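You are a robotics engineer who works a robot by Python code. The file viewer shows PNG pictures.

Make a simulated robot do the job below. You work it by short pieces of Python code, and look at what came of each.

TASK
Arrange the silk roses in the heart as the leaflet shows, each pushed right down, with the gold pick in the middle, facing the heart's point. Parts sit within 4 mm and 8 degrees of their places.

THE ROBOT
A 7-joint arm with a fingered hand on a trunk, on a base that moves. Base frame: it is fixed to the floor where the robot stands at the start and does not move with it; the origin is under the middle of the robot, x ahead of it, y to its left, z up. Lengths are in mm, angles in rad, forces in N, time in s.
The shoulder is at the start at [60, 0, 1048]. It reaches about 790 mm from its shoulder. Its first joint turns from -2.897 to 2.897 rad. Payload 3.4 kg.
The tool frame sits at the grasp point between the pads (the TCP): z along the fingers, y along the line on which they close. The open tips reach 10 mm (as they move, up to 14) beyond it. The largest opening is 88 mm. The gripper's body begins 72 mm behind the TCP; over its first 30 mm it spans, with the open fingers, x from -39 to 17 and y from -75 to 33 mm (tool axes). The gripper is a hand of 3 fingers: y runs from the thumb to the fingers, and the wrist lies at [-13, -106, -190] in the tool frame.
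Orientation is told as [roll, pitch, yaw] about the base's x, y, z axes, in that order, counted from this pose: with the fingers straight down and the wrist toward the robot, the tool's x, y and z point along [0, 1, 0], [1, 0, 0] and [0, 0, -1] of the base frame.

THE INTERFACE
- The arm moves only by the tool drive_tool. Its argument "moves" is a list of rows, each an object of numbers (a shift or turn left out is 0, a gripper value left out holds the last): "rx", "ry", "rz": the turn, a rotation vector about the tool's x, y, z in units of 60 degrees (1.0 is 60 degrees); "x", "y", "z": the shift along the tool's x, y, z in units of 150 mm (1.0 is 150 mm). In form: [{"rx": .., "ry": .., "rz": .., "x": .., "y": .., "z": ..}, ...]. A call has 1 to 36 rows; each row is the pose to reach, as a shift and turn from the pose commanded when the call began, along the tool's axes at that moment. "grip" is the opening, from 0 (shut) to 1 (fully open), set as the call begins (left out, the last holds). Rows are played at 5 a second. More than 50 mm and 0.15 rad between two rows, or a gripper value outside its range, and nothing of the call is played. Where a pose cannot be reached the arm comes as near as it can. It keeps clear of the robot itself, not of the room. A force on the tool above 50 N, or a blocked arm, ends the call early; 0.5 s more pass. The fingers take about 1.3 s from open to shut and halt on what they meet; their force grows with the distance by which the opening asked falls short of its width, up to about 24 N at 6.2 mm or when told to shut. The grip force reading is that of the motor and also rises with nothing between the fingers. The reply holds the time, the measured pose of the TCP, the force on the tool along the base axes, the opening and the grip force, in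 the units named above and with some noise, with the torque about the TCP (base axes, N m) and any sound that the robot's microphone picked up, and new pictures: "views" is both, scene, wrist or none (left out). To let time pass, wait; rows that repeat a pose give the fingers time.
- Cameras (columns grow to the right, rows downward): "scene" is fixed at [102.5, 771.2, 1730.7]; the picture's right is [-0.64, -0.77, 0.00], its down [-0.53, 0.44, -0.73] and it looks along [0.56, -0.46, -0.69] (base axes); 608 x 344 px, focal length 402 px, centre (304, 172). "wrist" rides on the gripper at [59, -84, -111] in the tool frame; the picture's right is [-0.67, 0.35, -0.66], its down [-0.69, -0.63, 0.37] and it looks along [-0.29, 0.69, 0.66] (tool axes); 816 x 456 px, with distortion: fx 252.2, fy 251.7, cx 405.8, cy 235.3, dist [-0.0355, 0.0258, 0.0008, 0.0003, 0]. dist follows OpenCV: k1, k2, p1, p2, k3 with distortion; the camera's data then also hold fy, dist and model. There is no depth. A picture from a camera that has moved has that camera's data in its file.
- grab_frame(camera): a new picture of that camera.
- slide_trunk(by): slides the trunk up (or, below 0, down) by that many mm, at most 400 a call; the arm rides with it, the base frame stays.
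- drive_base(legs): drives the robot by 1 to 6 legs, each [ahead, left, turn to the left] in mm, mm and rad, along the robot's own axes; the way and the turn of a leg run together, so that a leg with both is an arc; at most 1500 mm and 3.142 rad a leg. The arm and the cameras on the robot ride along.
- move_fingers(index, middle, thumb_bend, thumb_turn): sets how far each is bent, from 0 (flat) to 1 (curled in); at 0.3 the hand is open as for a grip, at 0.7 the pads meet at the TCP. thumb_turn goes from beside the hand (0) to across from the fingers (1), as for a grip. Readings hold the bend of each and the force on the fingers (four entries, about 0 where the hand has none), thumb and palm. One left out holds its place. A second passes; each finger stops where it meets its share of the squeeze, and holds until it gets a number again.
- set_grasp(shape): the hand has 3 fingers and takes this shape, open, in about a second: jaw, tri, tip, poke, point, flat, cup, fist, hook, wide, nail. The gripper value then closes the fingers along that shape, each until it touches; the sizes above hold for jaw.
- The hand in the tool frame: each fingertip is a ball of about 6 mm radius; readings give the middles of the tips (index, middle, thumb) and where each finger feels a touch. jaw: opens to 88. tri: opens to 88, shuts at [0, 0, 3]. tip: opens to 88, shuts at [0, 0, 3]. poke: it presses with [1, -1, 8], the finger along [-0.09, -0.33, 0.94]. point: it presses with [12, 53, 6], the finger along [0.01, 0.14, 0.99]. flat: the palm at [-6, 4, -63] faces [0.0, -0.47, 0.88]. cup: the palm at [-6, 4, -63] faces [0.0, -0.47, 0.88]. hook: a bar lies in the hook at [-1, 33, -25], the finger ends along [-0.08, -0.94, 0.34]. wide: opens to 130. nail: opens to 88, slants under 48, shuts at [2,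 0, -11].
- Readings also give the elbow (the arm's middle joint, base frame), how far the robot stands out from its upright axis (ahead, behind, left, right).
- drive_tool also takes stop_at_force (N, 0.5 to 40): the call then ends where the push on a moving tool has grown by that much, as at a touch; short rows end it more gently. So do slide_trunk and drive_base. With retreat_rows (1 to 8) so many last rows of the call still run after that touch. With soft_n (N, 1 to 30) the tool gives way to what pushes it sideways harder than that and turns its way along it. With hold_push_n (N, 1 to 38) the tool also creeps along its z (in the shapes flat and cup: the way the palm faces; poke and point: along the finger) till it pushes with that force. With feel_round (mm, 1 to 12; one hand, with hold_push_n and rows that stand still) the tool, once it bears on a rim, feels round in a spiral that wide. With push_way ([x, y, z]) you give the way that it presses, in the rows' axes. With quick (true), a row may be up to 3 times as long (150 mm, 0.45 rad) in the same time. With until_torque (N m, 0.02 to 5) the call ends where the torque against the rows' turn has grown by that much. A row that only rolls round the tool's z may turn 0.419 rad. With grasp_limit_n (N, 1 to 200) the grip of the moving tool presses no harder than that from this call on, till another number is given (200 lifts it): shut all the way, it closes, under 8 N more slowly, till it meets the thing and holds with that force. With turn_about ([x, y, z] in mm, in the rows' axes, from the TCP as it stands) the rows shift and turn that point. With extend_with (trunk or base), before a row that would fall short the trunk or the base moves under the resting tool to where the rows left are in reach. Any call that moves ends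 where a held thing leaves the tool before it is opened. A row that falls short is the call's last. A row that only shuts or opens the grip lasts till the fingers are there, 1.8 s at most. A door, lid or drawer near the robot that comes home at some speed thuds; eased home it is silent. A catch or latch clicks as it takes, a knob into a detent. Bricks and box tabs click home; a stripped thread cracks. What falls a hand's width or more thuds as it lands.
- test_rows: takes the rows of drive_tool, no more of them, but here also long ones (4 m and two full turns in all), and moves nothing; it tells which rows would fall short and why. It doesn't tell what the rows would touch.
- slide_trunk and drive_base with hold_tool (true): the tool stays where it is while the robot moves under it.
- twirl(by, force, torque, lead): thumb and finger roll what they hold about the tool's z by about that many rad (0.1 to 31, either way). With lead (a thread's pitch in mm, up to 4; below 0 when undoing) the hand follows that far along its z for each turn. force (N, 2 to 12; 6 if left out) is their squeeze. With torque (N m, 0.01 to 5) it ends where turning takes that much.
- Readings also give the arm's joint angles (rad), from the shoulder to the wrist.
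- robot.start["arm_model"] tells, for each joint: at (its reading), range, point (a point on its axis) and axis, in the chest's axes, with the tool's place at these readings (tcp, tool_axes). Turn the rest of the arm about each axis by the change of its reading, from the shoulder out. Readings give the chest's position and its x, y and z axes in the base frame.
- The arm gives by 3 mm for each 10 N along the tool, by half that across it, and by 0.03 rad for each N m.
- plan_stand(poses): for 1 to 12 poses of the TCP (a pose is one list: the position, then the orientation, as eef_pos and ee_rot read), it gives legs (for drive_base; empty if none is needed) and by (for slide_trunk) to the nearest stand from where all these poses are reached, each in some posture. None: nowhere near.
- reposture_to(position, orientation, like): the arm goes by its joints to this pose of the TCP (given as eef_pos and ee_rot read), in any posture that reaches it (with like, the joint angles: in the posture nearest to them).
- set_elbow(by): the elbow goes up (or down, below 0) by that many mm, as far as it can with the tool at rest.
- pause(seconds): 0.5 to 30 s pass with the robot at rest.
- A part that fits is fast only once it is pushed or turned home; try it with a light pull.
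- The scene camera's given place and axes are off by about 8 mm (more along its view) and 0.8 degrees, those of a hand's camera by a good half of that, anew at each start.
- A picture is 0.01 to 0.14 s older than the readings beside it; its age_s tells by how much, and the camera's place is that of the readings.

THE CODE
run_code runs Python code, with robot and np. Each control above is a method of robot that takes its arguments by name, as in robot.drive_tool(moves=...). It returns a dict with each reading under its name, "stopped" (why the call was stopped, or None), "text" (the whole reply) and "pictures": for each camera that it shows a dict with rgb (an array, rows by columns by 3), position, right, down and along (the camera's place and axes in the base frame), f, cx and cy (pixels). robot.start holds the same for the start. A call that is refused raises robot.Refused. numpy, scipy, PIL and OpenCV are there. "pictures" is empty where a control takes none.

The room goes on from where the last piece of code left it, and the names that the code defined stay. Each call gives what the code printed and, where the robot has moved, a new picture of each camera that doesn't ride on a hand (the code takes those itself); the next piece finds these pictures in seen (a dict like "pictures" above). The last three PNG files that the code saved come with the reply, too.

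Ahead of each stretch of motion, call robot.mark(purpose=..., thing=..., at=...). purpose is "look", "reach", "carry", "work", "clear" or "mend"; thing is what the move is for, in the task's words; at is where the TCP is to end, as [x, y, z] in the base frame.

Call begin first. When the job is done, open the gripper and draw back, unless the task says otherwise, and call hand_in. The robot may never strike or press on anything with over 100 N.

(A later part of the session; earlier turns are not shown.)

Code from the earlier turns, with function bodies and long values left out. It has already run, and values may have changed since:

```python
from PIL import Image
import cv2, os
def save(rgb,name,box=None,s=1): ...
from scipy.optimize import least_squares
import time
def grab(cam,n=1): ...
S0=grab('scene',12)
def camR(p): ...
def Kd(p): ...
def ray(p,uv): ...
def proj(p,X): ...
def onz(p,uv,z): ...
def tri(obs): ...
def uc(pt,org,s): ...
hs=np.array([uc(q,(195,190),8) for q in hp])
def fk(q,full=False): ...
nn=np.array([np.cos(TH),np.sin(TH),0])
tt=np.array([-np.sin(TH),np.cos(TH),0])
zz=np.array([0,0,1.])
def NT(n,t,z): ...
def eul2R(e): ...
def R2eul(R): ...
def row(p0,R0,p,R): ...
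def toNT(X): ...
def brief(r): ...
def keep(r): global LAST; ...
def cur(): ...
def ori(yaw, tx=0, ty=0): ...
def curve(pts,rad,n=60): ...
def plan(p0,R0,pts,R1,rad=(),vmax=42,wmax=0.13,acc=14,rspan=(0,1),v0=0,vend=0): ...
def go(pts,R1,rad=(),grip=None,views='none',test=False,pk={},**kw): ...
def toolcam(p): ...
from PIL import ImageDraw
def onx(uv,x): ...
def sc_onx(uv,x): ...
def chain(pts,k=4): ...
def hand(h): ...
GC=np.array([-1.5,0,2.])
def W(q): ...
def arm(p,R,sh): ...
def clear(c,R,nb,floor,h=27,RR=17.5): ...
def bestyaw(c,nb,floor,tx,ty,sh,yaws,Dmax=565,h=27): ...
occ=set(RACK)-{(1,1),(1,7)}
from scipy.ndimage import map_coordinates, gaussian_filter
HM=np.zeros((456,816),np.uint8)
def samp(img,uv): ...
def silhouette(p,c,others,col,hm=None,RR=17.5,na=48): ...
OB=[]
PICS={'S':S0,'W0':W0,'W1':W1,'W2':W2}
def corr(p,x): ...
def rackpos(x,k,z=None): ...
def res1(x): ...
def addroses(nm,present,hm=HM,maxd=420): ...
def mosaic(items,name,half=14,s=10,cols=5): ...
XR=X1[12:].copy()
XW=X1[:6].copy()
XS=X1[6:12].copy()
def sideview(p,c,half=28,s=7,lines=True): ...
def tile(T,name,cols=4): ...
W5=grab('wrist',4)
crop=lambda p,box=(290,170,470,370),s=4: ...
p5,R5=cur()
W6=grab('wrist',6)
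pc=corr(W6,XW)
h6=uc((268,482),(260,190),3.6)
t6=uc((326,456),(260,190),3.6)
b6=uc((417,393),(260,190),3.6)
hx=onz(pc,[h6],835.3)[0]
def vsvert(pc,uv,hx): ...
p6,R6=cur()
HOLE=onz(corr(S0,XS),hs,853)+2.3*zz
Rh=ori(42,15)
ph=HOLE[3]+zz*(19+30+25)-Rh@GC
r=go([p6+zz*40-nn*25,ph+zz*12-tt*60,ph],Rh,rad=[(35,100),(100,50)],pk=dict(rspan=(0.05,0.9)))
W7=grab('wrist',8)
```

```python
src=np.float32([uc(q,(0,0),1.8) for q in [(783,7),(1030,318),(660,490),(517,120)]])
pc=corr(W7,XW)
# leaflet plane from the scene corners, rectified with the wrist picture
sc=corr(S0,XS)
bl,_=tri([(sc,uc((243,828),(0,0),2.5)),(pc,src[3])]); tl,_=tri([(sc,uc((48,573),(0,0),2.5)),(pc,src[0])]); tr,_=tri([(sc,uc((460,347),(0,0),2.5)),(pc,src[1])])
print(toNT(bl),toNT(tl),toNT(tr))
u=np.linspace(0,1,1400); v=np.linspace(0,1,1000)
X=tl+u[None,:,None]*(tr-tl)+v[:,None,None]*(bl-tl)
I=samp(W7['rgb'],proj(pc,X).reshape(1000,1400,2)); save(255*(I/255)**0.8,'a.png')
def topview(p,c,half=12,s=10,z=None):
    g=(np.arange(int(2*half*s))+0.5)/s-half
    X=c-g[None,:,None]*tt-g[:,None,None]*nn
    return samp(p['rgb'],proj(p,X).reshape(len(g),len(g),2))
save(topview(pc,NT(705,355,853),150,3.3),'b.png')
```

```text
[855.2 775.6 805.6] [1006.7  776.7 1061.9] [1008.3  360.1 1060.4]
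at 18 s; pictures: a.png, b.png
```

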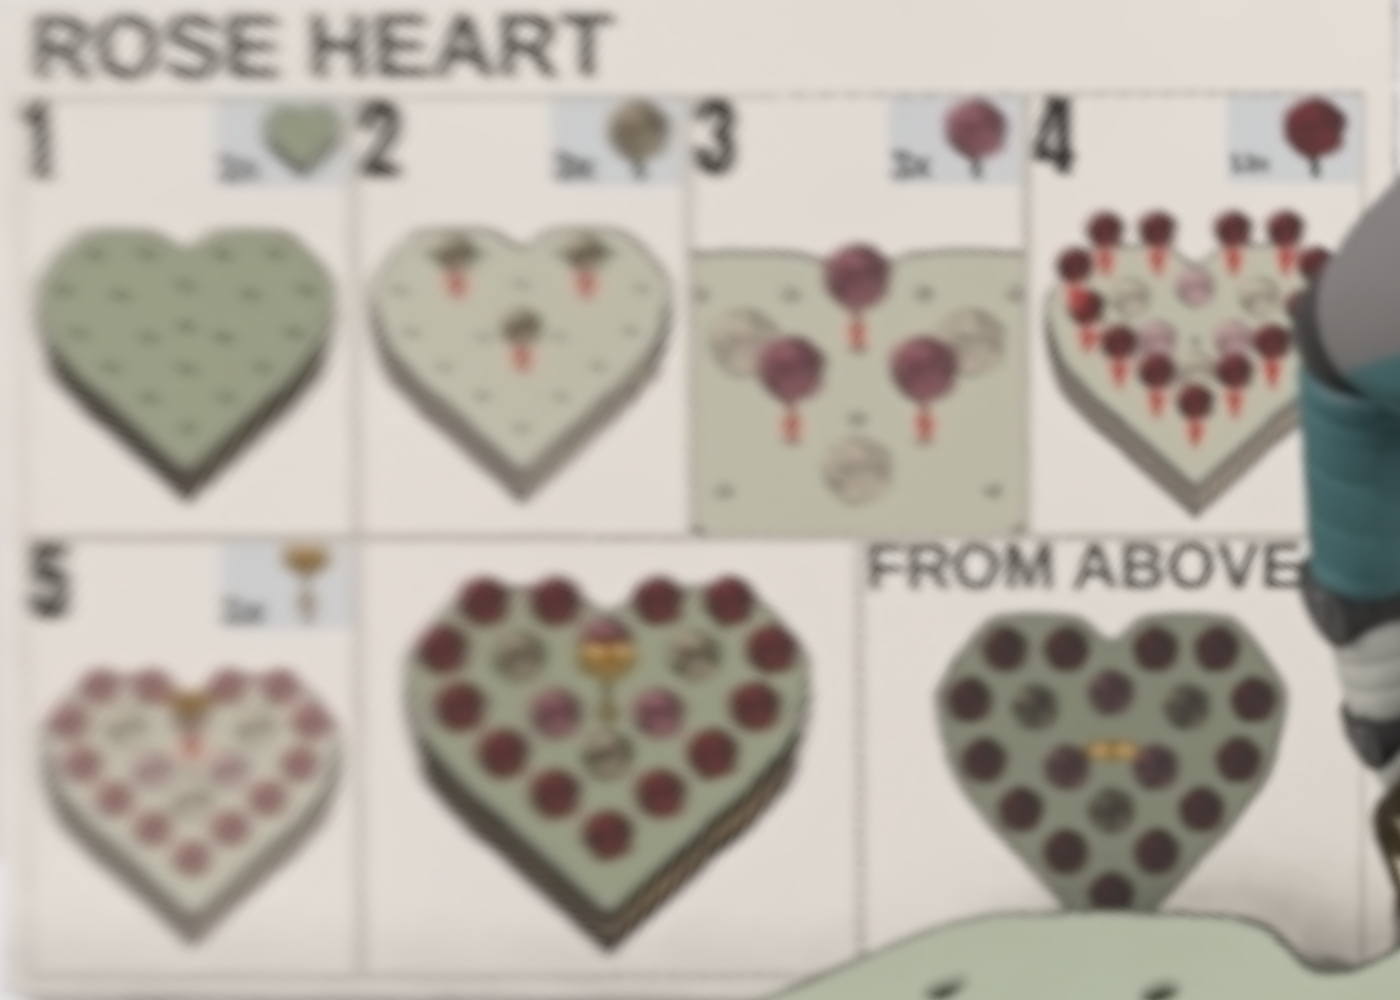

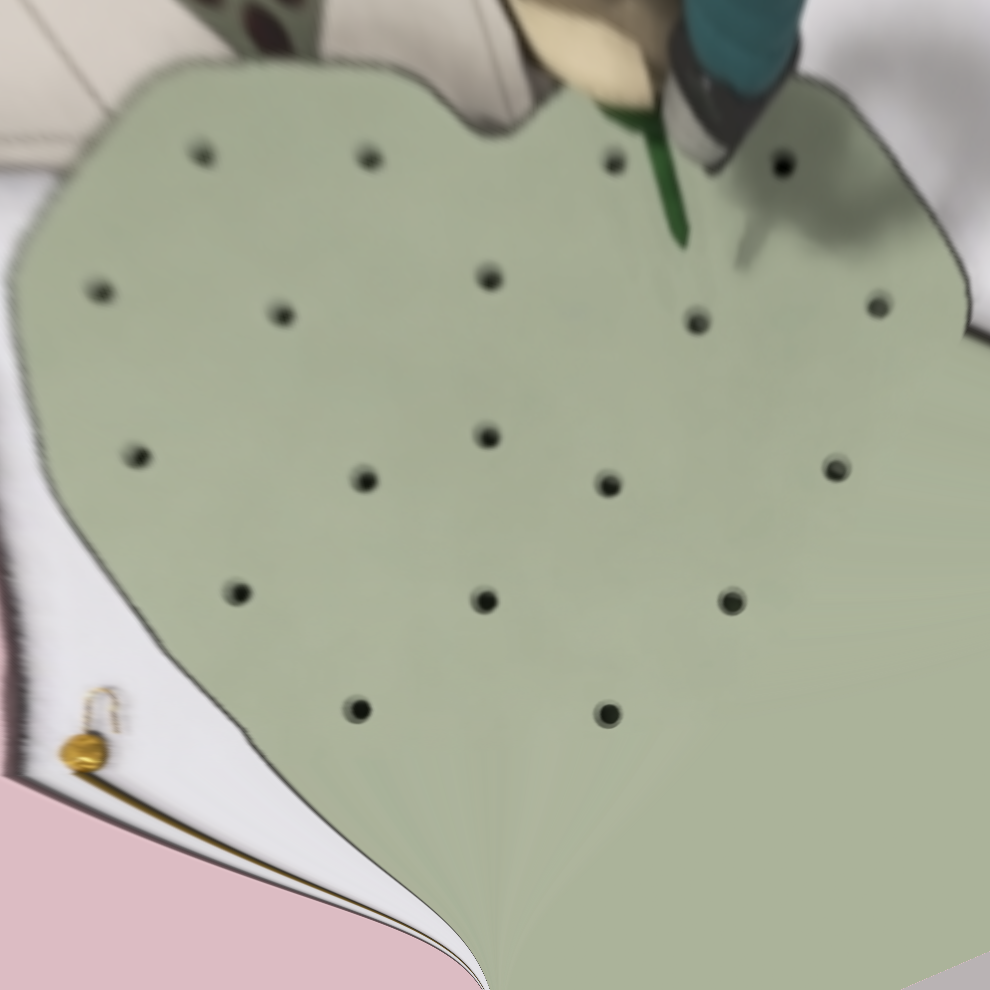

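```python
from scipy.special import erf
def fithole(p,c,hm=None,Ro=4.2,Ri=2.7,search=7,ex=None):
    # p: corrected picture; c: predicted centre. returns pixel of the rim's centre
    if (c-p['position'])@p['along']<25: return None
    g=np.arange(-search,search+.1,0.5); X=c+g[None,:,None]*tt+g[:,None,None]*nn
    uv=proj(p,X); H_,W_=p['rgb'].shape[:2]; u0=proj(p,[c])[0]
    if not(12<u0[0]<W_-12 and 8<u0[1]<H_-8): return None
    if hm is not None and hm[int(u0[1]),int(u0[0])]: return None
    gray=p['rgb'].mean(2); I=map_coordinates(gray,[uv[:,1],uv[:,0]],order=1,mode='nearest').reshape(len(g),len(g))
    D=gaussian_filter(I,3)/gaussian_filter(I,9); i,j=np.unravel_index(np.argmin(D),D.shape); c=X[i,j]
    ring=proj(p,c+7*np.array([np.cos(np.arange(16)*np.pi/8),np.sin(np.arange(16)*np.pi/8),np.zeros(16)]).T)
    lo=np.maximum(np.floor(ring.min(0)-3),0).astype(int); hi=np.minimum(np.ceil(ring.max(0)+3),[W_-1,H_-1]).astype(int)
    if (hi-lo).max()>140: return None
    xx,yy=np.meshgrid(np.arange(lo[0],hi[0]+1),np.arange(lo[1],hi[1]+1)); px=np.c_[xx.ravel(),yy.ravel()].astype(float)
    Q=onz(p,px,c[2])[:,:2]-c[:2]; Jx=onz(p,px+[1,0],c[2])[:,:2]-c[:2]-Q; Jy=onz(p,px+[0,1],c[2])[:,:2]-c[:2]-Q
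    rr=np.linalg.norm(Q,axis=1); e=Q/np.maximum(rr,1e-6)[:,None]; gm=np.hypot((e*Jx).sum(1),(e*Jy).sum(1))
    m=rr<6.5+1.5*gm
    if hm is not None: m&=hm[yy.ravel(),xx.ravel()]==0
    Q,Jx,Jy=Q[m],Jx[m],Jy[m]; y=gray[yy.ravel(),xx.ravel()][m]
    if len(y)<15: return None
    v=c-p['position']; vh=v[:2]/np.linalg.norm(v[:2]); cot=np.linalg.norm(v[:2])/abs(v[2])
    def disc(cc,R,sg):
        d=Q-cc; r=np.maximum(np.linalg.norm(d,axis=1),1e-6); e=d/r[:,None]; gm=np.hypot((e*Jx).sum(1),(e*Jy).sum(1))
        return 0.5*(erf((R-r)/gm/sg/1.414)+erf((R+r)/gm/sg/1.414))
    def f(x):
        o=disc(x[:2],Ro,1.0); inn=disc(x[:2]-vh*x[2],Ri,1.0)
        bg=x[3]+Q@x[4:6]
        return np.r_[(bg*(1-x[6]*o-x[7]*inn*np.minimum(1,o*1.3))-y)/3,(x[2]-min(0.7*cot,1.4))/0.15]
    s=least_squares(f,[0,0,0.8,np.percentile(y,75),0,0,0.2,0.6],loss='soft_l1')
    cc=c+np.r_[s.x[:2],0]
    return proj(p,[cc])[0],cc,np.sqrt(np.mean(s.fun**2))*3/s.x[3],s.x[6],s.x[7],s.x[2]
HM2=HM.copy()
cv2.fillPoly(HM2,[(np.array([(670,480),(720,440),(790,480),(740,610),(670,585),(632,575),(626,562),(668,530)])/1.8).astype(np.int32)],1)
HOB=[]
for i in range(20):
    o=fithole(pc,HOLE[i]-2.3*zz,HM2)
    if o: print(i,toNT(o[1]),toNT(o[1]-HOLE[i]),np.round(o[2:],2).tolist()); HOB.append(('W7',i,o[0],o[2]))
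for i in range(20):
    o=fithole(sc,HOLE[i]-2.3*zz)
    if o: HOB.append(('S',i,o[0],o[2])); print('S',i,np.round(o[0]-hs[i],2).tolist(),end='; ')
ROB=[]
for nm,k in (('W3',(1,1)),('W6',(1,1)),('W6',(0,3)),('S',(1,1))):
    o=fithole(corr(PICS[nm],XS if nm=='S' else XW),rackpos(XR,k,835.3)); ROB.append((nm,k,o[0],o[2])); print(nm,k,toNT(o[1]-rackpos(XR,k,835.3)),np.round(o[2:],2).tolist())
addroses('W6',occ-{(0,3)},HM2)
```

```text
1 [762.5 238.6 853. ] [ 2.2 -1.  -2.3] [0.02, 0.27, 0.37, 1.03]
2 [806.3 318.9 853. ] [ 1.8 -0.7 -2.3] [0.02, 0.24, 0.47, 1.69]
3 [757.6 293.7 853. ] [ 1.6 -1.5 -2.3] [0.02, 0.3, 0.39, 1.22]
4 [712.9 251.5 853. ] [ 1.2 -1.5 -2.3] [0.05, 0.34, 0.4, 0.92]
5 [807.3 393.2 853. ] [ 1.3  0.6 -2.3] [0.02, 0.23, 0.46, 1.4]
6 [770.9 356.8 853. ] [ 2.8 -0.3 -2.3] [0.02, 0.32, 0.44, 1.69]
7 [708.1 320.7 853. ] [ 2.  -1.5 -2.3] [0.03, 0.32, 0.53, 0.92]
8 [672.5 283.2 853. ] [ 1.9 -0.4 -2.3] [0.04, 0.43, 0.36, 0.37]
9 [808.5 443.9 853. ] [ 3.4 -0.1 -2.3] [0.02, 0.2, 0.44, 1.75]
10 [759.9 419.9 853. ] [ 2.3 -0.4 -2.3] [0.02, 0.22, 0.53, 1.67]
11 [722.8 357.5 853. ] [ 1.4 -1.4 -2.3] [0.02, 0.27, 0.56, 1.24]
12 [709.6 394.7 853. ] [ 1.6 -0.1 -2.3] [0.03, 0.31, 0.55, 1.4]
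13 [672.9 358.2 853. ] [ 1.7 -0.5 -2.3] [0.04, 0.38, 0.5, 0.84]
14 [638.3 320.8 853. ] [ 1.8 -1.6 -2.3] [0.05, 0.43, 0.41, 0.46]
15 [766.7 474.7 853. ] [ 2.7 -0.3 -2.3] [0.02, 0.25, 0.45, 1.54]
16 [716.8 463.7 853. ] [ 2.4  0.3 -2.3] [0.03, 0.26, 0.58, 1.95]
17 [675.3 433.2 853. ] [ 1.6  0.  -2.3] [0.03, 0.33, 0.55, 1.58]
18 [639.8 396.7 853. ] [ 2.  -0.8 -2.3] [0.04, 0.43, 0.48, 1.27]
S 0 [0.19, 0.05]; S 1 [-0.0, -0.03]; S 2 [-0.03, 0.01]; S 3 [-0.04, -0.04]; S 4 [0.04, 0.05]; S 5 [0.23, 0.14]; S 6 [-0.11, 0.09]; S 7 [0.05, -0.12]; S 8 [0.08, 0.14]; S 9 [0.28, -0.2]; S 10 [-0.02, -0.01]; S 11 [0.19, 0.07]; S 12 [0.03, 0.12]; S 13 [0.03, 0.12]; S 14 [0.06, -0.05]; S 15 [0.17, -0.06]; S 16 [0.08, -0.01]; S 17 [-0.07, 0.12]; S 18 [0.02, 0.11]; S 19 [0.08, -0.13]; W3 (1, 1) [-0.4  0.5  0. ] [0.05, 0.31, 0.41, 1.14]
W6 (1, 1) [0.3 0.5 0. ] [0.05, 0.35, 0.39, 1.18]
W6 (0, 3) [-0.4 -0.4  0. ] [0.05, 0.44, 0.31, 1.06]
S (1, 1) [-2.2  0.7  0. ] [0.05, -1.04, 3.38, 0.87]
W6 (0, 0) R [215.9 101.7] [0.2 0.3 0.5] R 18.5 res 0.74 n 48
W6 (0, 1) R [259.4 169.2] [0.2 0.1 0.3] R 18.6 res 0.86 n 48
W6 (0, 2) V [305.1 238.4] [0.8 0.  0.8] R 18.5 res 0.46 n 46
W6 (0, 4) R [401.6 388.4] [-0.1 -1.4  0.7] R 18.4 res 0.48 n 41
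W6 (1, 0) R [284.9 118.8] [ 0.2 -0.1  0.2] R 18.5 res 0.68 n 48
W6 (1, 2) W [355.2 224.5] [ 0.5 -0.9  0.4] R 19.0 res 0.91 n 39
W6 (1, 5) P [469.5 394.9] [-0.1 -1.5  1.5] R 17.6 res 0.94 n 41
W6 (2, 0) R [328.1 128.7] [ 0.1 -0.   0.2] R 18.0 res 0.63 n 48
W6 (2, 1) R [356.4 171. ] [ 0.1 -0.1  0.1] R 18.3 res 0.60 n 48
W6 (2, 2) Y [385.8 214.5] [ 0.1 -0.1  0.2] R 18.4 res 0.39 n 38
W6 (2, 5) P [480.5 353.4] [-0.8 -3.2  1.9] R 16.2 res 0.44 n 32
W6 (2, 6) R [510.3 399. ] [-0.4 -1.   0.7] R 18.0 res 0.73 n 48
at 18 s; pictures: none, as the robot has not moved
```

```python
PAIR=[(0,9),(1,15),(2,5),(3,10),(4,16),(7,12),(8,17),(14,18)]; MID=[6,11,13,19]
def holes_of(xh,lay):
    a=xh[2]/1000; u=np.array([np.cos(a),np.sin(a),0]); v=np.array([-np.sin(a),np.cos(a),0]); o=np.array([xh[0],xh[1],xh[3]])
    P=np.zeros((20,3))
    for j,(r_,l_) in enumerate(PAIR): P[r_]=o+lay[2*j]*u-lay[2*j+1]*v; P[l_]=o+lay[2*j]*u+lay[2*j+1]*v
    for j,m in enumerate(MID): P[m]=o+(0 if m==11 else lay[16+j])*u
    return P
Hn=toNT(HOLE-HOLE[11])
LAY=np.r_[np.ravel([[(Hn[a,0]+Hn[b,0])/2,(Hn[b,1]-Hn[a,1])/2] for a,b in PAIR]),[Hn[m,0] for m in MID]]
XH=np.array([*HOLE[11,:2],115,855.3]); XR=np.r_[XR[:5],19.6]; XR[3]=837.7   # XR[3] is now the rack's top, XR[5] the head's height over it
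def rosepos(k): return rackpos(XR,k)+XR[5]*zz
ZOB=[]; NOISE={}
def bundle(verbose=True):
    global XW,XS,XR,XH,LAY,HOLE
    names=sorted({o[0] for o in OB+HOB+ROB}-{'S'}); by={n:[] for n in names+['S']}
    for o in OB: by[o[0]].append(('r',o[1],o[2],0.25 if o[0]=='S' else 0.4+150/np.linalg.norm(rosepos(o[1])-PICS[o[0]]['position'])))
    for o in ROB: by[o[0]].append(('k',o[1],o[2],0.4))
    for o in HOB: by[o[0]].append(('h',o[1],o[2],0.2 if o[0]=='S' else 0.2+40/np.linalg.norm(HOLE[o[1]]-PICS[o[0]]['position'])))
    UV={n:np.array([o[2] for o in by[n]]) for n in by}; SG={n:np.array([o[3] for o in by[n]])[:,None] for n in by}
    def f(x):
        xw,xs,xr,xh,lay=x[:6],x[6:12],x[12:18],x[18:22],x[22:42]; P=holes_of(xh,lay); r=[]
        for i,n in enumerate(names+['S']):
            pc=corr(PICS[n],xs if n=='S' else xw+x[42+6*i:48+6*i])
            X=[P[k] if t=='h' else rackpos(xr,k)+(xr[5]*zz if t=='r' else 0) for t,k,_,_ in by[n]]
            r.append(((proj(pc,X)-UV[n])/SG[n]).ravel())
        nz=x[42:].reshape(-1,6)
        return np.r_[np.concatenate(r),xw[:3]/3,xw[3:]/6,xs[:3]/6,xs[3:]/10,(xr[4]-60)/0.05,(xr[3]-837.7)/0.7,lay[17],(nz[:,:3]/0.35).ravel(),(nz[:,3:]/1.2).ravel(),[(xh[3]-z)/s for z,s in ZOB]]
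    s=least_squares(f,np.r_[XW,XS,XR,XH,LAY,np.ravel([NOISE.get(n,np.zeros(6)) for n in names])],loss='soft_l1',max_nfev=15); x=s.x
    XW,XS,XR,XH,LAY=x[:6],x[6:12],x[12:18],x[18:22],x[22:42]; HOLE=holes_of(XH,LAY)
    for i,n in enumerate(names): NOISE[n]=x[42+6*i:48+6*i]
    sd=np.sqrt(np.diag(np.linalg.inv(s.jac.T@s.jac)))
    if verbose:
        print('XW',XW,sd[:6]); print('XS',XS); print('XR',XR,sd[12:18]); print('XH',XH,sd[18:22]); print('rms',np.sqrt(np.mean(s.fun**2)))
        for n in names: print(n,NOISE[n],end='; ')
        print()
t0=time.time(); bundle(); print(time.time()-t0); print(LAY); print(toNT(HOLE[[3,10,13]]))
```

```text
XW [-0.  -0.1 -0.6  1.5 -1.1 -2.6] [1.3 1.6 1.3 1.7 1.7 1.4]
XS [-0.9 -1.9 -4.2  0.1 -3.3  4.7]
XR [878.7  62.9 124.9 837.6  60.   19.9] [1.4 1.9 2.1 0.7 0.  0.4]
XH [672.2 445.  106.3 855.6] [1.4 1.9 2.1 1.3]
rms 0.5004404508580579
W0 [-0.1 -0.  -0.1  0.5 -0.4 -0.2]; W1 [ 0.   0.   0.  -0.3  0.4  0.1]; W2 [ 0.1 -0.1  0.   0.4  0.2 -0.1]; W3 [ 0.2  0.  -0.3 -0.3  0.9  0.1]; W6 [-0.2  0.   0.4  0.3 -0.4  0. ]; W7 [-0.   0.  -0.  -0.5 -0.7  0.1]; 
1.2320239543914795
[  83.2   87.2   41.5  117.4   83.5   36.7   35.7   62.7   -8.   105.4  -13.9   36.8  -48.7   74.6  -83.3   37.9   47.6   -0.   -49.7 -119.3]
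[[757.  294.4 855.6]
 [759.3 419.8 855.6]
 [672.8 358.7 855.6]]
at 18 s; pictures: none, as the robot has not moved
```

```python
def stemtip(pc,g,avoid=(),show=None,up=17,Wd=2.15,cone=6.0,search=7):
    # g: guess of the tip. returns the tip's pixel, its offset (side, up) in the vertical plane through g, lean
    v=g-pc['position']; h=np.cross(v,zz); h/=np.linalg.norm(h); nrm=np.cross(zz,h)
    a=np.arange(-14,14.01,0.4); b=np.arange(-12,up+8.01,0.4); A,B=np.meshgrid(a,b)
    X=g+A[...,None]*h+B[...,None]*zz; uv=proj(pc,X).reshape(*A.shape,2); I=samp(pc['rgb'],uv)
    gr=(I[...,1]-I[...,0])/(I[...,1]+I[...,0]+10)
    sx=np.linalg.norm(uv[30,36]-uv[30,35])/0.4; sy=np.linalg.norm(uv[31,35]-uv[30,35])/0.4
    ok=np.ones(A.shape,bool)
    for c in avoid:
        d=X-pc['position']; t=(c[2]-pc['position'][2])/d[...,2]; ok&=np.linalg.norm(pc['position']+d*t[...,None]-c,axis=-1)>5.2
    def alpha(x):
        s=(B-x[1]); d=A-x[0]-x[2]*s; w=Wd*np.clip(s/cone+0.15,0,1)*(s>0)
        return gaussian_filter(np.clip((w-abs(d))/0.4+0.5,0,1)*np.clip(s/0.4+0.5,0,1),(1.0/sy/0.4,1.0/sx/0.4))
    best=None; gs=gaussian_filter(np.clip(gr-0.08,0,0.12),1.5)
    for x0 in np.arange(-search,search+.1,1):
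        for y0 in np.arange(-search,search+.1,1):
            inn=(abs(A-x0)<1.5)&(B>y0+2)&(B<y0+10); out=((abs(abs(A-x0)-4.2)<0.8)&(B>y0+2)&(B<y0+10)); bel=(abs(A-x0)<1.5)&(B<y0)&(B>y0-4)
            sc_=gs[inn].mean()-gs[out].mean()-gs[bel].mean()
            if best is None or sc_>best[0]: best=(sc_,x0,y0)
    x0,y0=best[1:]
    m=ok&(abs(A-x0)<4.6)&(B>y0-5)&(B<y0+up); y=I[...,0][m]
    def f(x):
        al=alpha(x)[m]; Aa,Bb=A[m]-x0,B[m]-y0
        M=np.c_[1-al,(1-al)*Aa,(1-al)*Bb,al]; w=np.ones(len(y))
        for _ in range(3):
            co=np.linalg.lstsq(M*w[:,None],y*w,rcond=None)[0]; r=M@co-y; w=1/np.sqrt(1+(r/8)**2)
        return r/6
    s=least_squares(f,[x0+.01,y0+.01,0.001],loss='soft_l1',x_scale=[1,1,0.05],diff_step=None,jac=lambda x:np.stack([(f(x+e)-f(x-e))/(2*e.sum()) for e in np.diag([.1,.1,.005])],1))
    x=s.x; P=g+x[0]*h+x[1]*zz
    if show is not None:
        im=Image.fromarray((255*(I[::-1]/255).clip(0,1)**0.8).astype(np.uint8)).resize((len(a)*5,len(b)*5),Image.BICUBIC); d=ImageDraw.Draw(im)
        T=lambda p,q:((p-a[0])/0.4*5+2.5,(b[-1]-q)/0.4*5+2.5)
        d.line([T(x[0],x[1]),T(x[0]+x[2]*up,x[1]+up)],fill='yellow'); u=T(0,0); d.ellipse([u[0]-3,u[1]-3,u[0]+3,u[1]+3],outline='red'); show.append(im)
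    return proj(pc,[P])[0],x,np.sqrt(np.mean(s.fun**2))*6
sh=[]
pc6=corr(W6,XW); hk=rackpos(XR,(0,3)); lift=W6['position'][2]-W5['position'][2]
o6=stemtip(pc6,hk+zz*(lift-30),show=sh); print(o6)
pc7=corr(W7,XW)
tip_cam=camR(pc6).T@(hk+zz*(lift-30)-pc6['position']); g7=pc7['position']+camR(pc7)@tip_cam
o7=stemtip(pc7,g7,HOLE,show=sh); print(o7, toNT(g7-HOLE[3]))
tile(sh,'a.png')
```

```text
(array([349.5, 316.3]), array([ 1.8, -1.5, -0. ]), np.float64(6.238213731052905))
(array([349.3, 316. ]), array([ 1.6, -1.6, -0. ]), np.float64(4.07917712660097)) [-2.  -0.1 27.4]
at 18 s; pictures: a.png
```

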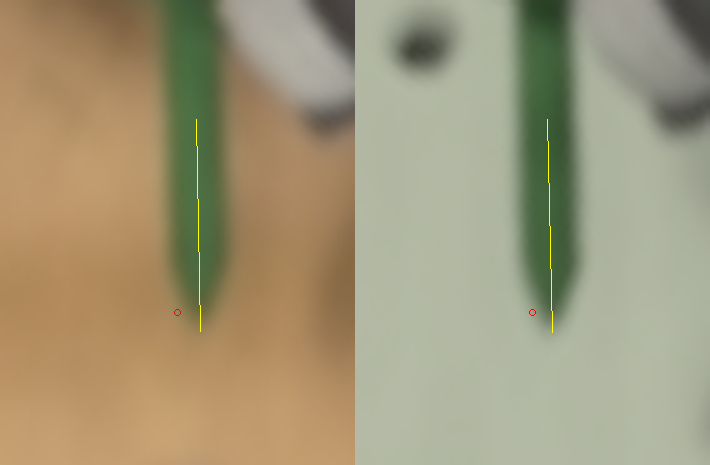

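```python
LS=31.0
def tipnow(pc,uv,z): return onz(pc,[uv],z)[0]
ztip7=837.6-LS+(W7['position'][2]-W5['position'][2])
T7=tipnow(pc7,o7[0],ztip7); print(toNT(T7-HOLE[3]))
def shift(D,rad=(),**kw):
    p,R=cur(); return go([p+d for d in D],R,rad=rad,**kw)
d=HOLE[3]+6*zz-T7
r=shift([d],pk=dict(vmax=12,acc=5))
W8=grab('wrist',6); PICS['W8']=W8; pc8=corr(W8,XW); print(W8['position']-W7['position'],d)
sh=[]; g8=pc8['position']+camR(pc8)@camR(pc7).T@(T7-pc7['position'])
o8=stemtip(pc8,g8,HOLE,show=sh); print(o8,toNT(g8-HOLE[3]))
for i in range(20):
    o=fithole(pc8,HOLE[i],HM2,search=4)
    if o and o[2]<0.06 and i!=3: print(i,toNT(o[1]-HOLE[i]),end='; '); HOB.append(('W8',i,o[0],o[2]))
tile([sideview(pc8,HOLE[3]+15*zz,40,9)],'a.png')
```

```text
[-2.8 -1.9 27.2]
t 19.7 stop None | NT [756.9 296.9 911.3] rot [-0.001, -0.262, 0.857] F [-0.4, 0.0, 0.5] M [0.01, -0.01, 0.01] w 25.0 gf 11.6 [8.8, 2.8, 0.1, 0.1, 10.5, 0.0]
[  2.8   3.6 -19.8] [  2.6   2.2 -21.2]
(array([349.3, 315.9]), array([-0.,  0., -0.]), np.float64(7.791575882568008)) [0.5 1.5 7.5]
1 [1.7 1.1 0. ]; 4 [1.3 1.1 0. ]; 5 [2.1 2.6 0. ]; 6 [1.8 2.1 0. ]; 7 [1.3 1.6 0. ]; 8 [1.  1.4 0. ]; 9 [2.2 3.2 0. ]; 10 [1.8 2.7 0. ]; 11 [1.3 2.  0. ]; 12 [1.3 2.2 0. ]; 13 [1.1 1.8 0. ]; 14 [0.8 1.4 0. ]; 15 [1.9 3.2 0. ]; 16 [1.5 3.  0. ]; 17 [1.1 2.4 0. ]; 18 [0.8 1.9 0. ];
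at 20 s; pictures: scene, a.png
```

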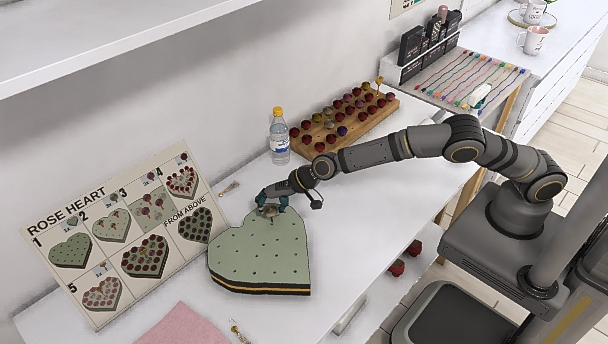

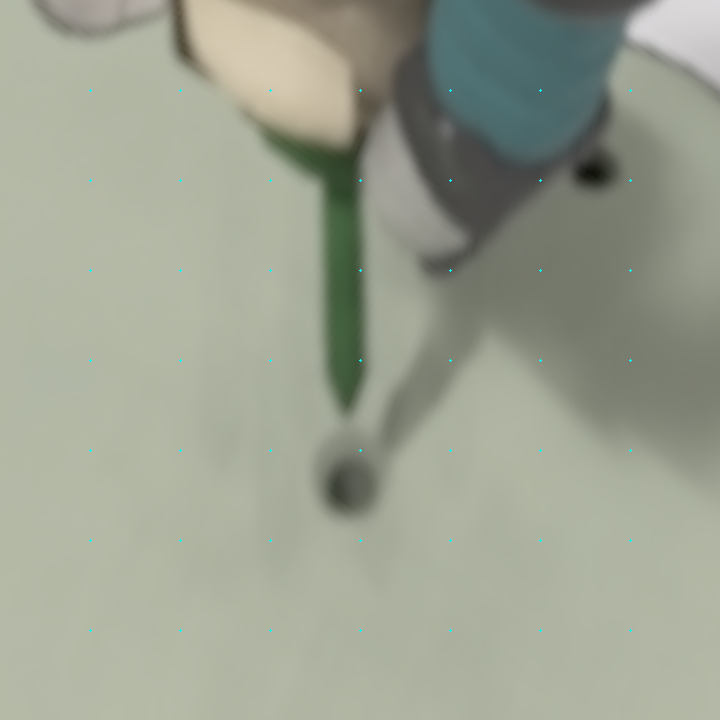

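```python
def locate(p,P,uv,sg=0.35):
    def f(x): return np.r_[((proj(corr(p,XW+x),P)-uv)/sg).ravel(),x[:3]/0.8,x[3:]/1.5]
    s=least_squares(f,np.zeros(6),loss='soft_l1'); return corr(p,XW+s.x),s.x,np.sqrt(np.mean(s.fun[:-6]**2))*sg
ob=[o for o in HOB if o[0]=='W8']
pc8,x8,e8=locate(W8,HOLE[[o[1] for o in ob]],np.array([o[2] for o in ob])); print(x8,e8)
T8=pc8['position']+camR(pc8)@camR(pc7).T@(T7-pc7['position']); print(toNT(T8-HOLE[3]))
robot.mark(purpose='work',thing='white rose',at=(cur()[0]-38*zz).tolist())
d=HOLE[3]-T8
r=shift([d*[1,1,0.5],d-zz*(LS+2)],rad=[3],pk=dict(vmax=5,acc=3),stop_at_force=6)
print(r['text'])
W9=grab('wrist',4); tile([sideview(corr(W9,XW),HOLE[3]+15*zz,40,9)],'a.png')
```

```text
[-0.4  1.2 -0.4 -1.8 -1.5 -0.1] 0.13153496685388208
[-0.3  0.3  6.4]
t 22.1 stop None | NT [757.7 296.9 872.7] rot [-0.001, -0.262, 0.857] F [1.1, 0.4, 2.3] M [0.01, -0.03, -0.05] w 24.3 gf 12.3 [9.3, 2.6, 0.0, 0.1, 10.0, 0.1]
time_s: 22.1
eef_pos: [714.8, 389.1, 872.7]
ee_rot: [-0.001, -0.262, 0.857]
contact_force: [1.1, 0.4, 2.3]
moment: [0.01, -0.03, -0.05]
grip_width: 24.3
finger_force: 12.3
shape: jaw
bend: [0.59, 0.6, 0.58, 1.0]
finger forces: [9.3, 2.6, 0.0, 0.1, 10.0, 0.1]
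fingertips: [[5.1, 18.4, 3.5], [-9.3, 16.5, 4.0], [-1.4, -21.8, 1.2]]
touch: [[4.8, 15.0, 3.0], [-8.0, 13.7, 2.2], [0.0, -17.6, -1.1]]
joint angles: [-0.806, 0.967, -0.157, 1.185, 0.852, 0.122, -0.754]
elbow: [424.4, 69.1, 1166.0]
joints allow a turn about the tool's z of: [1.047, -0.873]
trunk travel left (down, up): [-521.0, 69.0]
robot x, y, heading: [218.9, -121.4, 0.122]
stands out: [594.0, 271.0, 479.0, 281.0]
chest position: [222.9, -121.0, 1046.9]
chest axes: [[0.9922, 0.1244, 0.0], [-0.1244, 0.9922, -0.0011], [-0.0002, 0.0011, 1.0]]
at 22 s; pictures: scene, a.png
```

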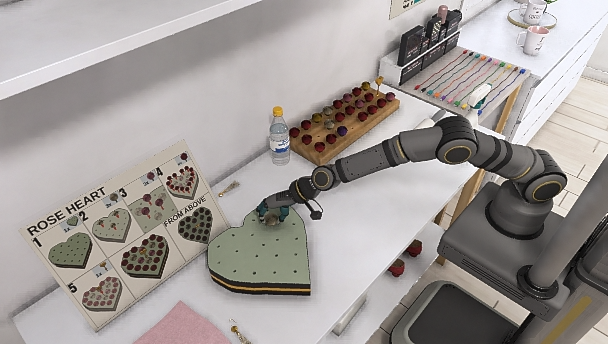

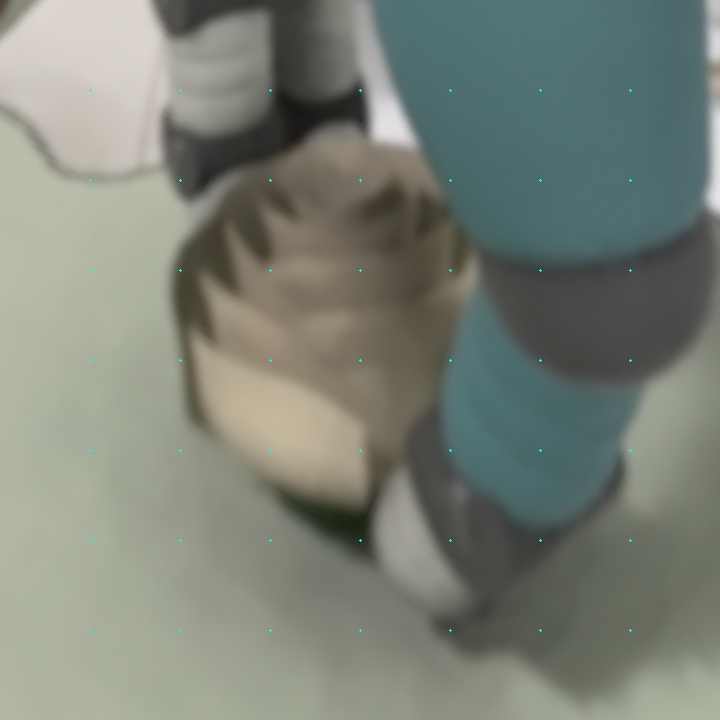

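```python
p,R=cur()
rows=[row(p,R,p-zz*d,R) for d in (1,2,3,4,5)]
r=keep(robot.drive_tool(moves=rows,stop_at_force=6,views='none')); print(r['text'])
W10=grab('wrist',4); tile([sideview(corr(W9,XW),HOLE[3]+15*zz,40,9),sideview(corr(W10,XW),HOLE[3]+15*zz,40,9)],'a.png')
def locheart(p,skip=(),hm=None,heads=()):
    pc=corr(p,XW); ids=[];uv=[]
    for i in range(20):
        if i in skip: continue
        v=HOLE[i]-pc['position']; v/=np.linalg.norm(v)
        if any(np.linalg.norm(np.cross(c-pc['position'],v))<26 and (c-HOLE[i])@v<8 for c in heads): continue
        o=fithole(pc,HOLE[i],HM2 if hm is None else hm,search=4)
        if o and o[2]<0.06 and o[3]+o[4]>0.4 and np.linalg.norm(o[1]-HOLE[i])<6: ids.append(i); uv.append(o[0])
    pc,x,e=locate(p,HOLE[ids],np.array(uv)); return pc,ids,uv,x,e
for Wq in (W8,W9,W10):
    pcq,ids,uv,x,e=locheart(Wq,(3,),heads=[HOLE[3]+20*zz]); print(toNT(pcq['position']),x,len(ids),round(e,2))
```

```text
t 23.4 stop None | NT [757.2 296.7 869.4] rot [-0.002, -0.262, 0.857] F [2.9, -1.2, 6.3] M [-0.04, -0.01, 0.02] w 25.7 gf 11.6 [9.2, 3.3, 0.1, 0.1, 12.6, 0.1]
time_s: 23.4
eef_pos: [714.3, 388.8, 869.4]
ee_rot: [-0.002, -0.262, 0.857]
contact_force: [2.9, -1.2, 6.3]
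moment: [-0.04, -0.01, 0.02]
grip_width: 25.7
finger_force: 11.6
shape: jaw
bend: [0.59, 0.6, 0.57, 1.0]
finger forces: [9.2, 3.3, 0.1, 0.1, 12.6, 0.1]
fingertips: [[5.1, 18.4, 3.5], [-8.7, 17.4, 3.3], [0.1, -19.6, 2.2]]
touch: [[5.2, 15.0, 2.4], [-8.2, 13.5, 1.8], [1.0, -17.7, 2.4]]
joint angles: [-0.801, 0.97, -0.145, 1.187, 0.852, 0.113, -0.763]
elbow: [428.6, 70.0, 1167.3]
joints allow a turn about the tool's z of: [1.047, -0.873]
trunk travel left (down, up): [-521.0, 69.0]
robot x, y, heading: [218.9, -121.4, 0.122]
stands out: [594.0, 271.0, 479.0, 281.0]
chest position: [222.6, -121.5, 1046.9]
chest axes: [[0.9922, 0.1244, 0.0003], [-0.1244, 0.9922, -0.0007], [-0.0004, 0.0007, 1.0]]
[636.  267.  996.5] [-0.4  1.2 -0.4 -1.8 -1.5 -0.1] 16 0.13
[635.9 267.2 957.6] [ 0.6 -1.   0.3 -2.2 -0.8  0.6] 14 0.23
[635.8 266.7 955.4] [-0.2 -0.5 -0.9 -0.6 -2.2 -1.6] 16 0.26
at 23 s; pictures: scene, a.png
```

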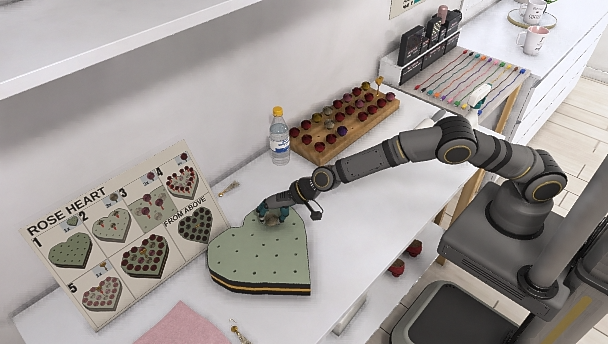

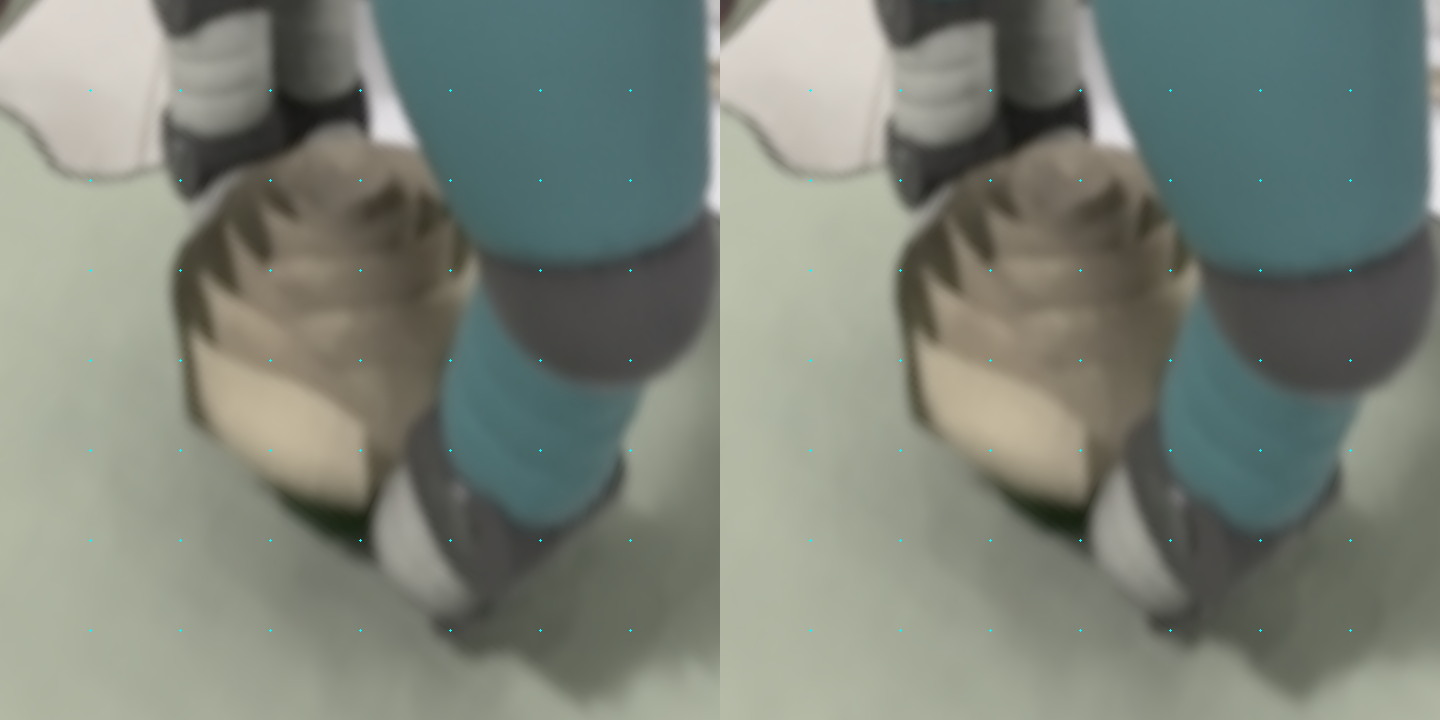

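```python
p,R=cur()
rows=[row(p,R,p+zz*d,R) for d in (2.5,5,6.5,7.5,7.5,7.5)]
r=keep(robot.drive_tool(moves=rows,views='none')); print(r['text'])
W11=grab('wrist',4); T=[]
for Wq in (W9,W10,W11):
    pcq,ids,uv,x,e=locheart(Wq,(3,),heads=[HOLE[3]+20*zz]); print(toNT(pcq['position']),x,len(ids),round(e,2)); T.append(sideview(pcq,HOLE[3]+15*zz,32,8))
tile(T,'a.png')
```

```text
t 24.6 stop None | NT [756.4 297.5 872.6] rot [0.002, -0.26, 0.856] F [0.1, -1.7, -2.7] M [-0.01, -0.05, 0.01] w 25.7 gf 12.1 [8.4, 2.5, 0.0, 0.1, 11.3, 0.1]
time_s: 24.6
eef_pos: [713.4, 389.5, 872.6]
ee_rot: [0.002, -0.26, 0.856]
contact_force: [0.1, -1.7, -2.7]
mean force: [1.6, -0.98, -2.43]
moment: [-0.01, -0.05, 0.01]
grip_width: 25.7
finger_force: 12.1
shape: jaw
bend: [0.59, 0.61, 0.56, 1.0]
finger forces: [8.4, 2.5, 0.0, 0.1, 11.3, 0.1]
fingertips: [[5.1, 18.4, 3.5], [-8.7, 17.4, 3.3], [1.1, -20.5, 1.9]]
touch: [[4.7, 15.1, 3.4], [-7.7, 13.0, 1.9], [1.9, -17.7, -0.8]]
joint angles: [-0.808, 0.963, -0.159, 1.189, 0.85, 0.126, -0.75]
elbow: [422.8, 71.4, 1170.0]
joints allow a turn about the tool's z of: [1.047, -0.873]
trunk travel left (down, up): [-521.0, 69.0]
robot x, y, heading: [218.9, -121.4, 0.124]
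stands out: [594.0, 271.0, 479.0, 281.0]
chest position: [223.1, -120.8, 1046.8]
chest axes: [[0.9922, 0.1245, -0.0003], [-0.1245, 0.9922, -0.0013], [0.0001, 0.0013, 1.0]]
[635.9 267.2 957.6] [ 0.6 -1.   0.3 -2.2 -0.8  0.6] 14 0.23
[635.8 266.7 955.4] [-0.2 -0.5 -0.9 -0.6 -2.2 -1.6] 16 0.26
[636.4 266.7 958.3] [ 0.6  1.1  0.7  0.9 -3.3 -2.1] 14 0.25
at 25 s; pictures: scene, a.png
```

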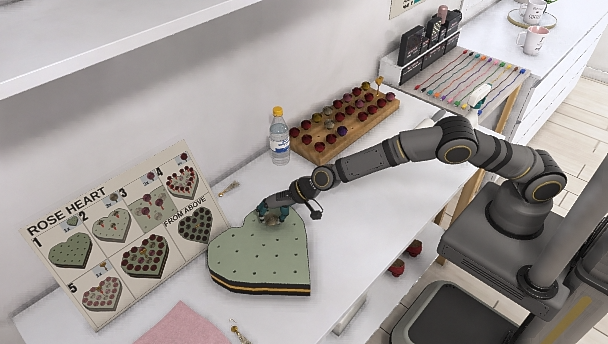

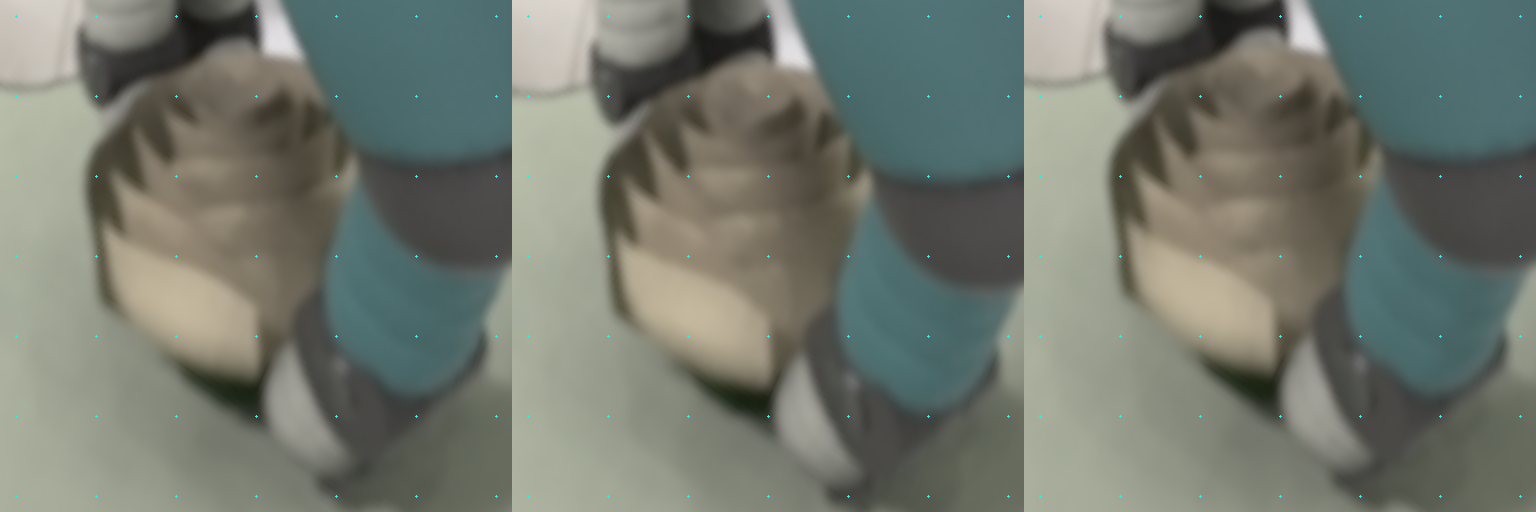

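```python
robot.mark(purpose='mend',thing='white rose',at=cur()[0].tolist())
p,R=cur()
r=keep(robot.drive_tool(moves=[row(p,R,p,R),row(p,R,p,R),row(p,R,p+zz*1,R),row(p,R,p+zz*2,R)],grip=0.43,views='none'))
r=keep(robot.drive_tool(moves=[{}],grip=0,grasp_limit_n=16,views='none')); print(r['fingertips'],r['touch'])
robot.mark(purpose='work',thing='white rose',at=(cur()[0]-5*zz).tolist())
W12=grab('wrist',3)
p,R=cur()
r=keep(robot.drive_tool(moves=[row(p,R,p-zz*d,R) for d in np.arange(1.5,10.6,1.5)],stop_at_force=9,views='none')); print(r['text'])
W13=grab('wrist',3); T=[]
for Wq in (W10,W12,W13):
    pcq,ids,uv,x,e=locheart(Wq,(3,),heads=[HOLE[3]+20*zz]); print(toNT(pcq['position']),x,len(ids),round(e,2)); T.append(sideview(pcq,HOLE[3]+15*zz,32,8))
tile(T,'a.png')
```

```text
t 26.7 stop None | NT [756.5 297.3 876. ] rot [0.0, -0.26, 0.856] F [-0.4, 0.0, 0.8] M [0.02, -0.01, -0.01] w 38.3 gf 0.0 [0.0, 0.0, 0.1, 0.1, 0.1, 0.0]
t 27.7 stop None | NT [756.5 297.2 875.8] rot [0.0, -0.26, 0.856] F [0.9, -0.3, 0.3] M [0.02, 0.01, 0.0] w 30.9 gf 11.8 [4.3, 2.3, 0.1, 0.0, 7.2, 0.1]
[[5.3, 21.9, 2.6], [-10.5, 20.2, 3.0], [-0.3, -22.6, 1.2]] [[4.6, 17.4, 1.3], [-8.0, 16.6, 2.0], [0.5, -17.6, 0.6]]
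t 29.5 stop stopped in row 7: the force on the tool changed by as much as was asked; the commanded pose now lies on the row's line, as far along as the tool got | NT [756.1 296.2 874.5] rot [0.002, -0.261, 0.856] F [-0.9, -1.9, 2.9] M [0.0, 0.03, 0.0] w 28.3 gf 15.6 [8.1, 4.6, 0.0, 0.0, 14.1, 0.0]
time_s: 29.5
eef_pos: [713.3, 388.2, 874.5]
ee_rot: [0.002, -0.261, 0.856]
contact_force: [-0.9, -1.9, 2.9]
moment: [0.0, 0.03, 0.0]
grip_width: 28.3
finger_force: 15.6
shape: jaw
bend: [0.57, 0.58, 0.58, 1.0]
finger forces: [8.1, 4.6, 0.0, 0.0, 14.1, 0.0]
fingertips: [[5.3, 20.9, 3.0], [-9.3, 18.9, 2.6], [-0.4, -21.1, 2.1]]
touch: [[5.5, 18.6, 2.1], [-8.0, 16.1, 2.5], [0.8, -17.6, 0.8]]
joint angles: [-0.808, 0.962, -0.161, 1.187, 0.845, 0.127, -0.745]
elbow: [425.6, 68.8, 1166.7]
joints allow a turn about the tool's z of: [1.047, -0.873]
trunk travel left (down, up): [-521.0, 69.0]
robot x, y, heading: [218.9, -121.4, 0.124]
stands out: [595.0, 271.0, 480.0, 281.0]
chest position: [222.5, -121.3, 1046.8]
chest axes: [[0.9922, 0.1245, 0.0005], [-0.1245, 0.9922, -0.0009], [-0.0006, 0.0008, 1.0]]
stopped in row 7: the force on the tool changed by as much as was asked; the commanded pose now lies on the row's line, as far along as the tool got
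[635.8 266.7 955.4] [-0.2 -0.5 -0.9 -0.6 -2.2 -1.6] 16 0.26
[636.7 266.1 961.9] [ 0.7  0.6  1.8 -0.2 -3.7 -1.1] 15 0.21
[636.6 266.  959.8] [ 2.   0.7  2.3  1.  -5.4 -1.8] 14 0.2
at 30 s; pictures: scene, a.png
```

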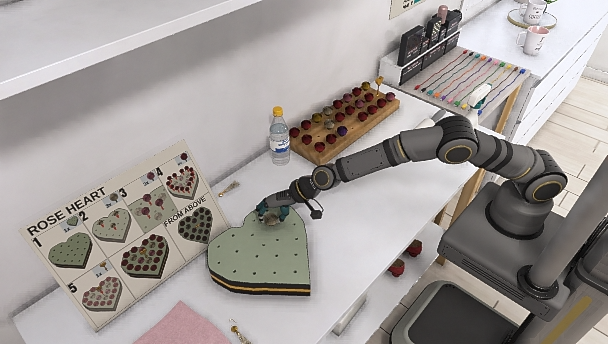

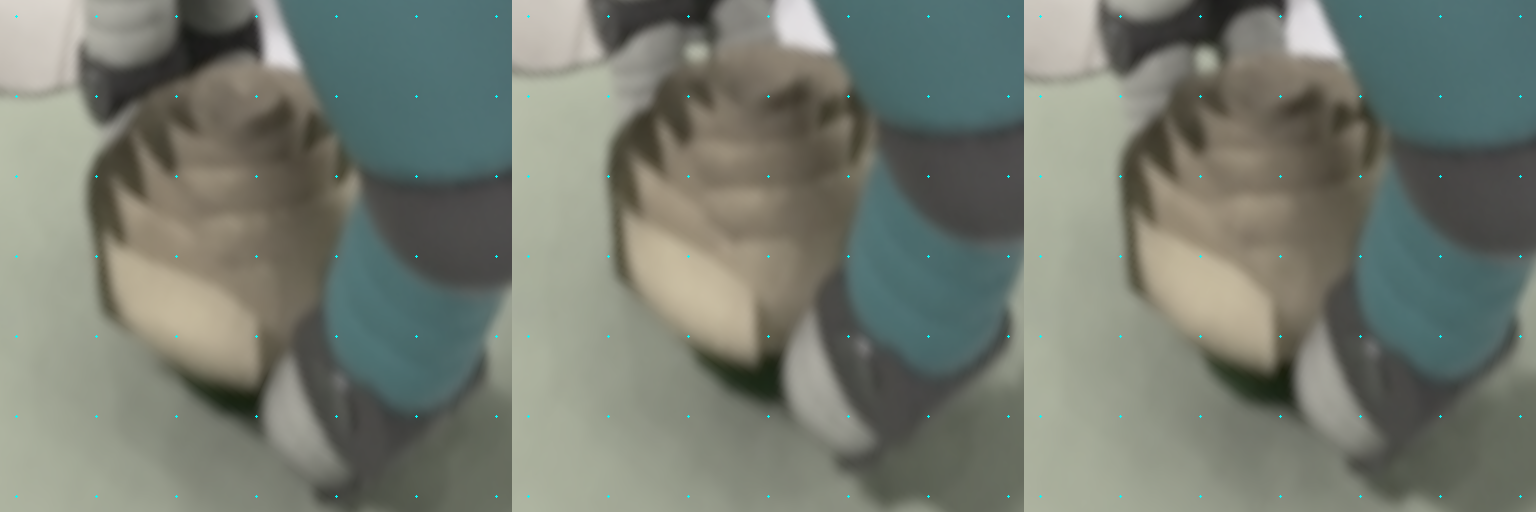

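```python
p,R=cur()
r=keep(robot.drive_tool(moves=[row(p,R,p+zz*d,R) for d in (2.5,4.5,6,6,6)],views='none')); print(r['mean force'])
W14=grab('wrist',3); T=[]
for Wq in (W12,W13,W14):
    pcq,ids,uv,x,e=locheart(Wq,(3,),heads=[HOLE[3]+20*zz]); print(toNT(pcq['position']),toNT(Wq['position']),x,len(ids),round(e,2)); T.append(sideview(pcq,HOLE[3]+15*zz,32,8))
tile(T,'a.png')
```

```text
t 30.7 stop None | NT [756.9 297.2 878.2] rot [0.0, -0.26, 0.856] F [0.6, 0.0, -0.8] M [0.0, 0.0, 0.0] w 27.7 gf 15.3 [9.3, 4.3, 0.0, 0.0, 14.3, 0.0]
[0.54, -0.8, -0.79]
[636.7 266.1 961.9] [635.3 266.3 962.3] [ 0.7  0.6  1.8 -0.2 -3.7 -1.1] 15 0.21
[636.6 266.  959.8] [634.1 266.6 959.4] [ 2.   0.7  2.3  1.  -5.4 -1.8] 14 0.2
[636.8 266.4 964.4] [635.  267.7 963.8] [ 2.   1.1  1.2  0.3 -4.3 -2.5] 15 0.19
at 31 s; pictures: scene, a.png
```

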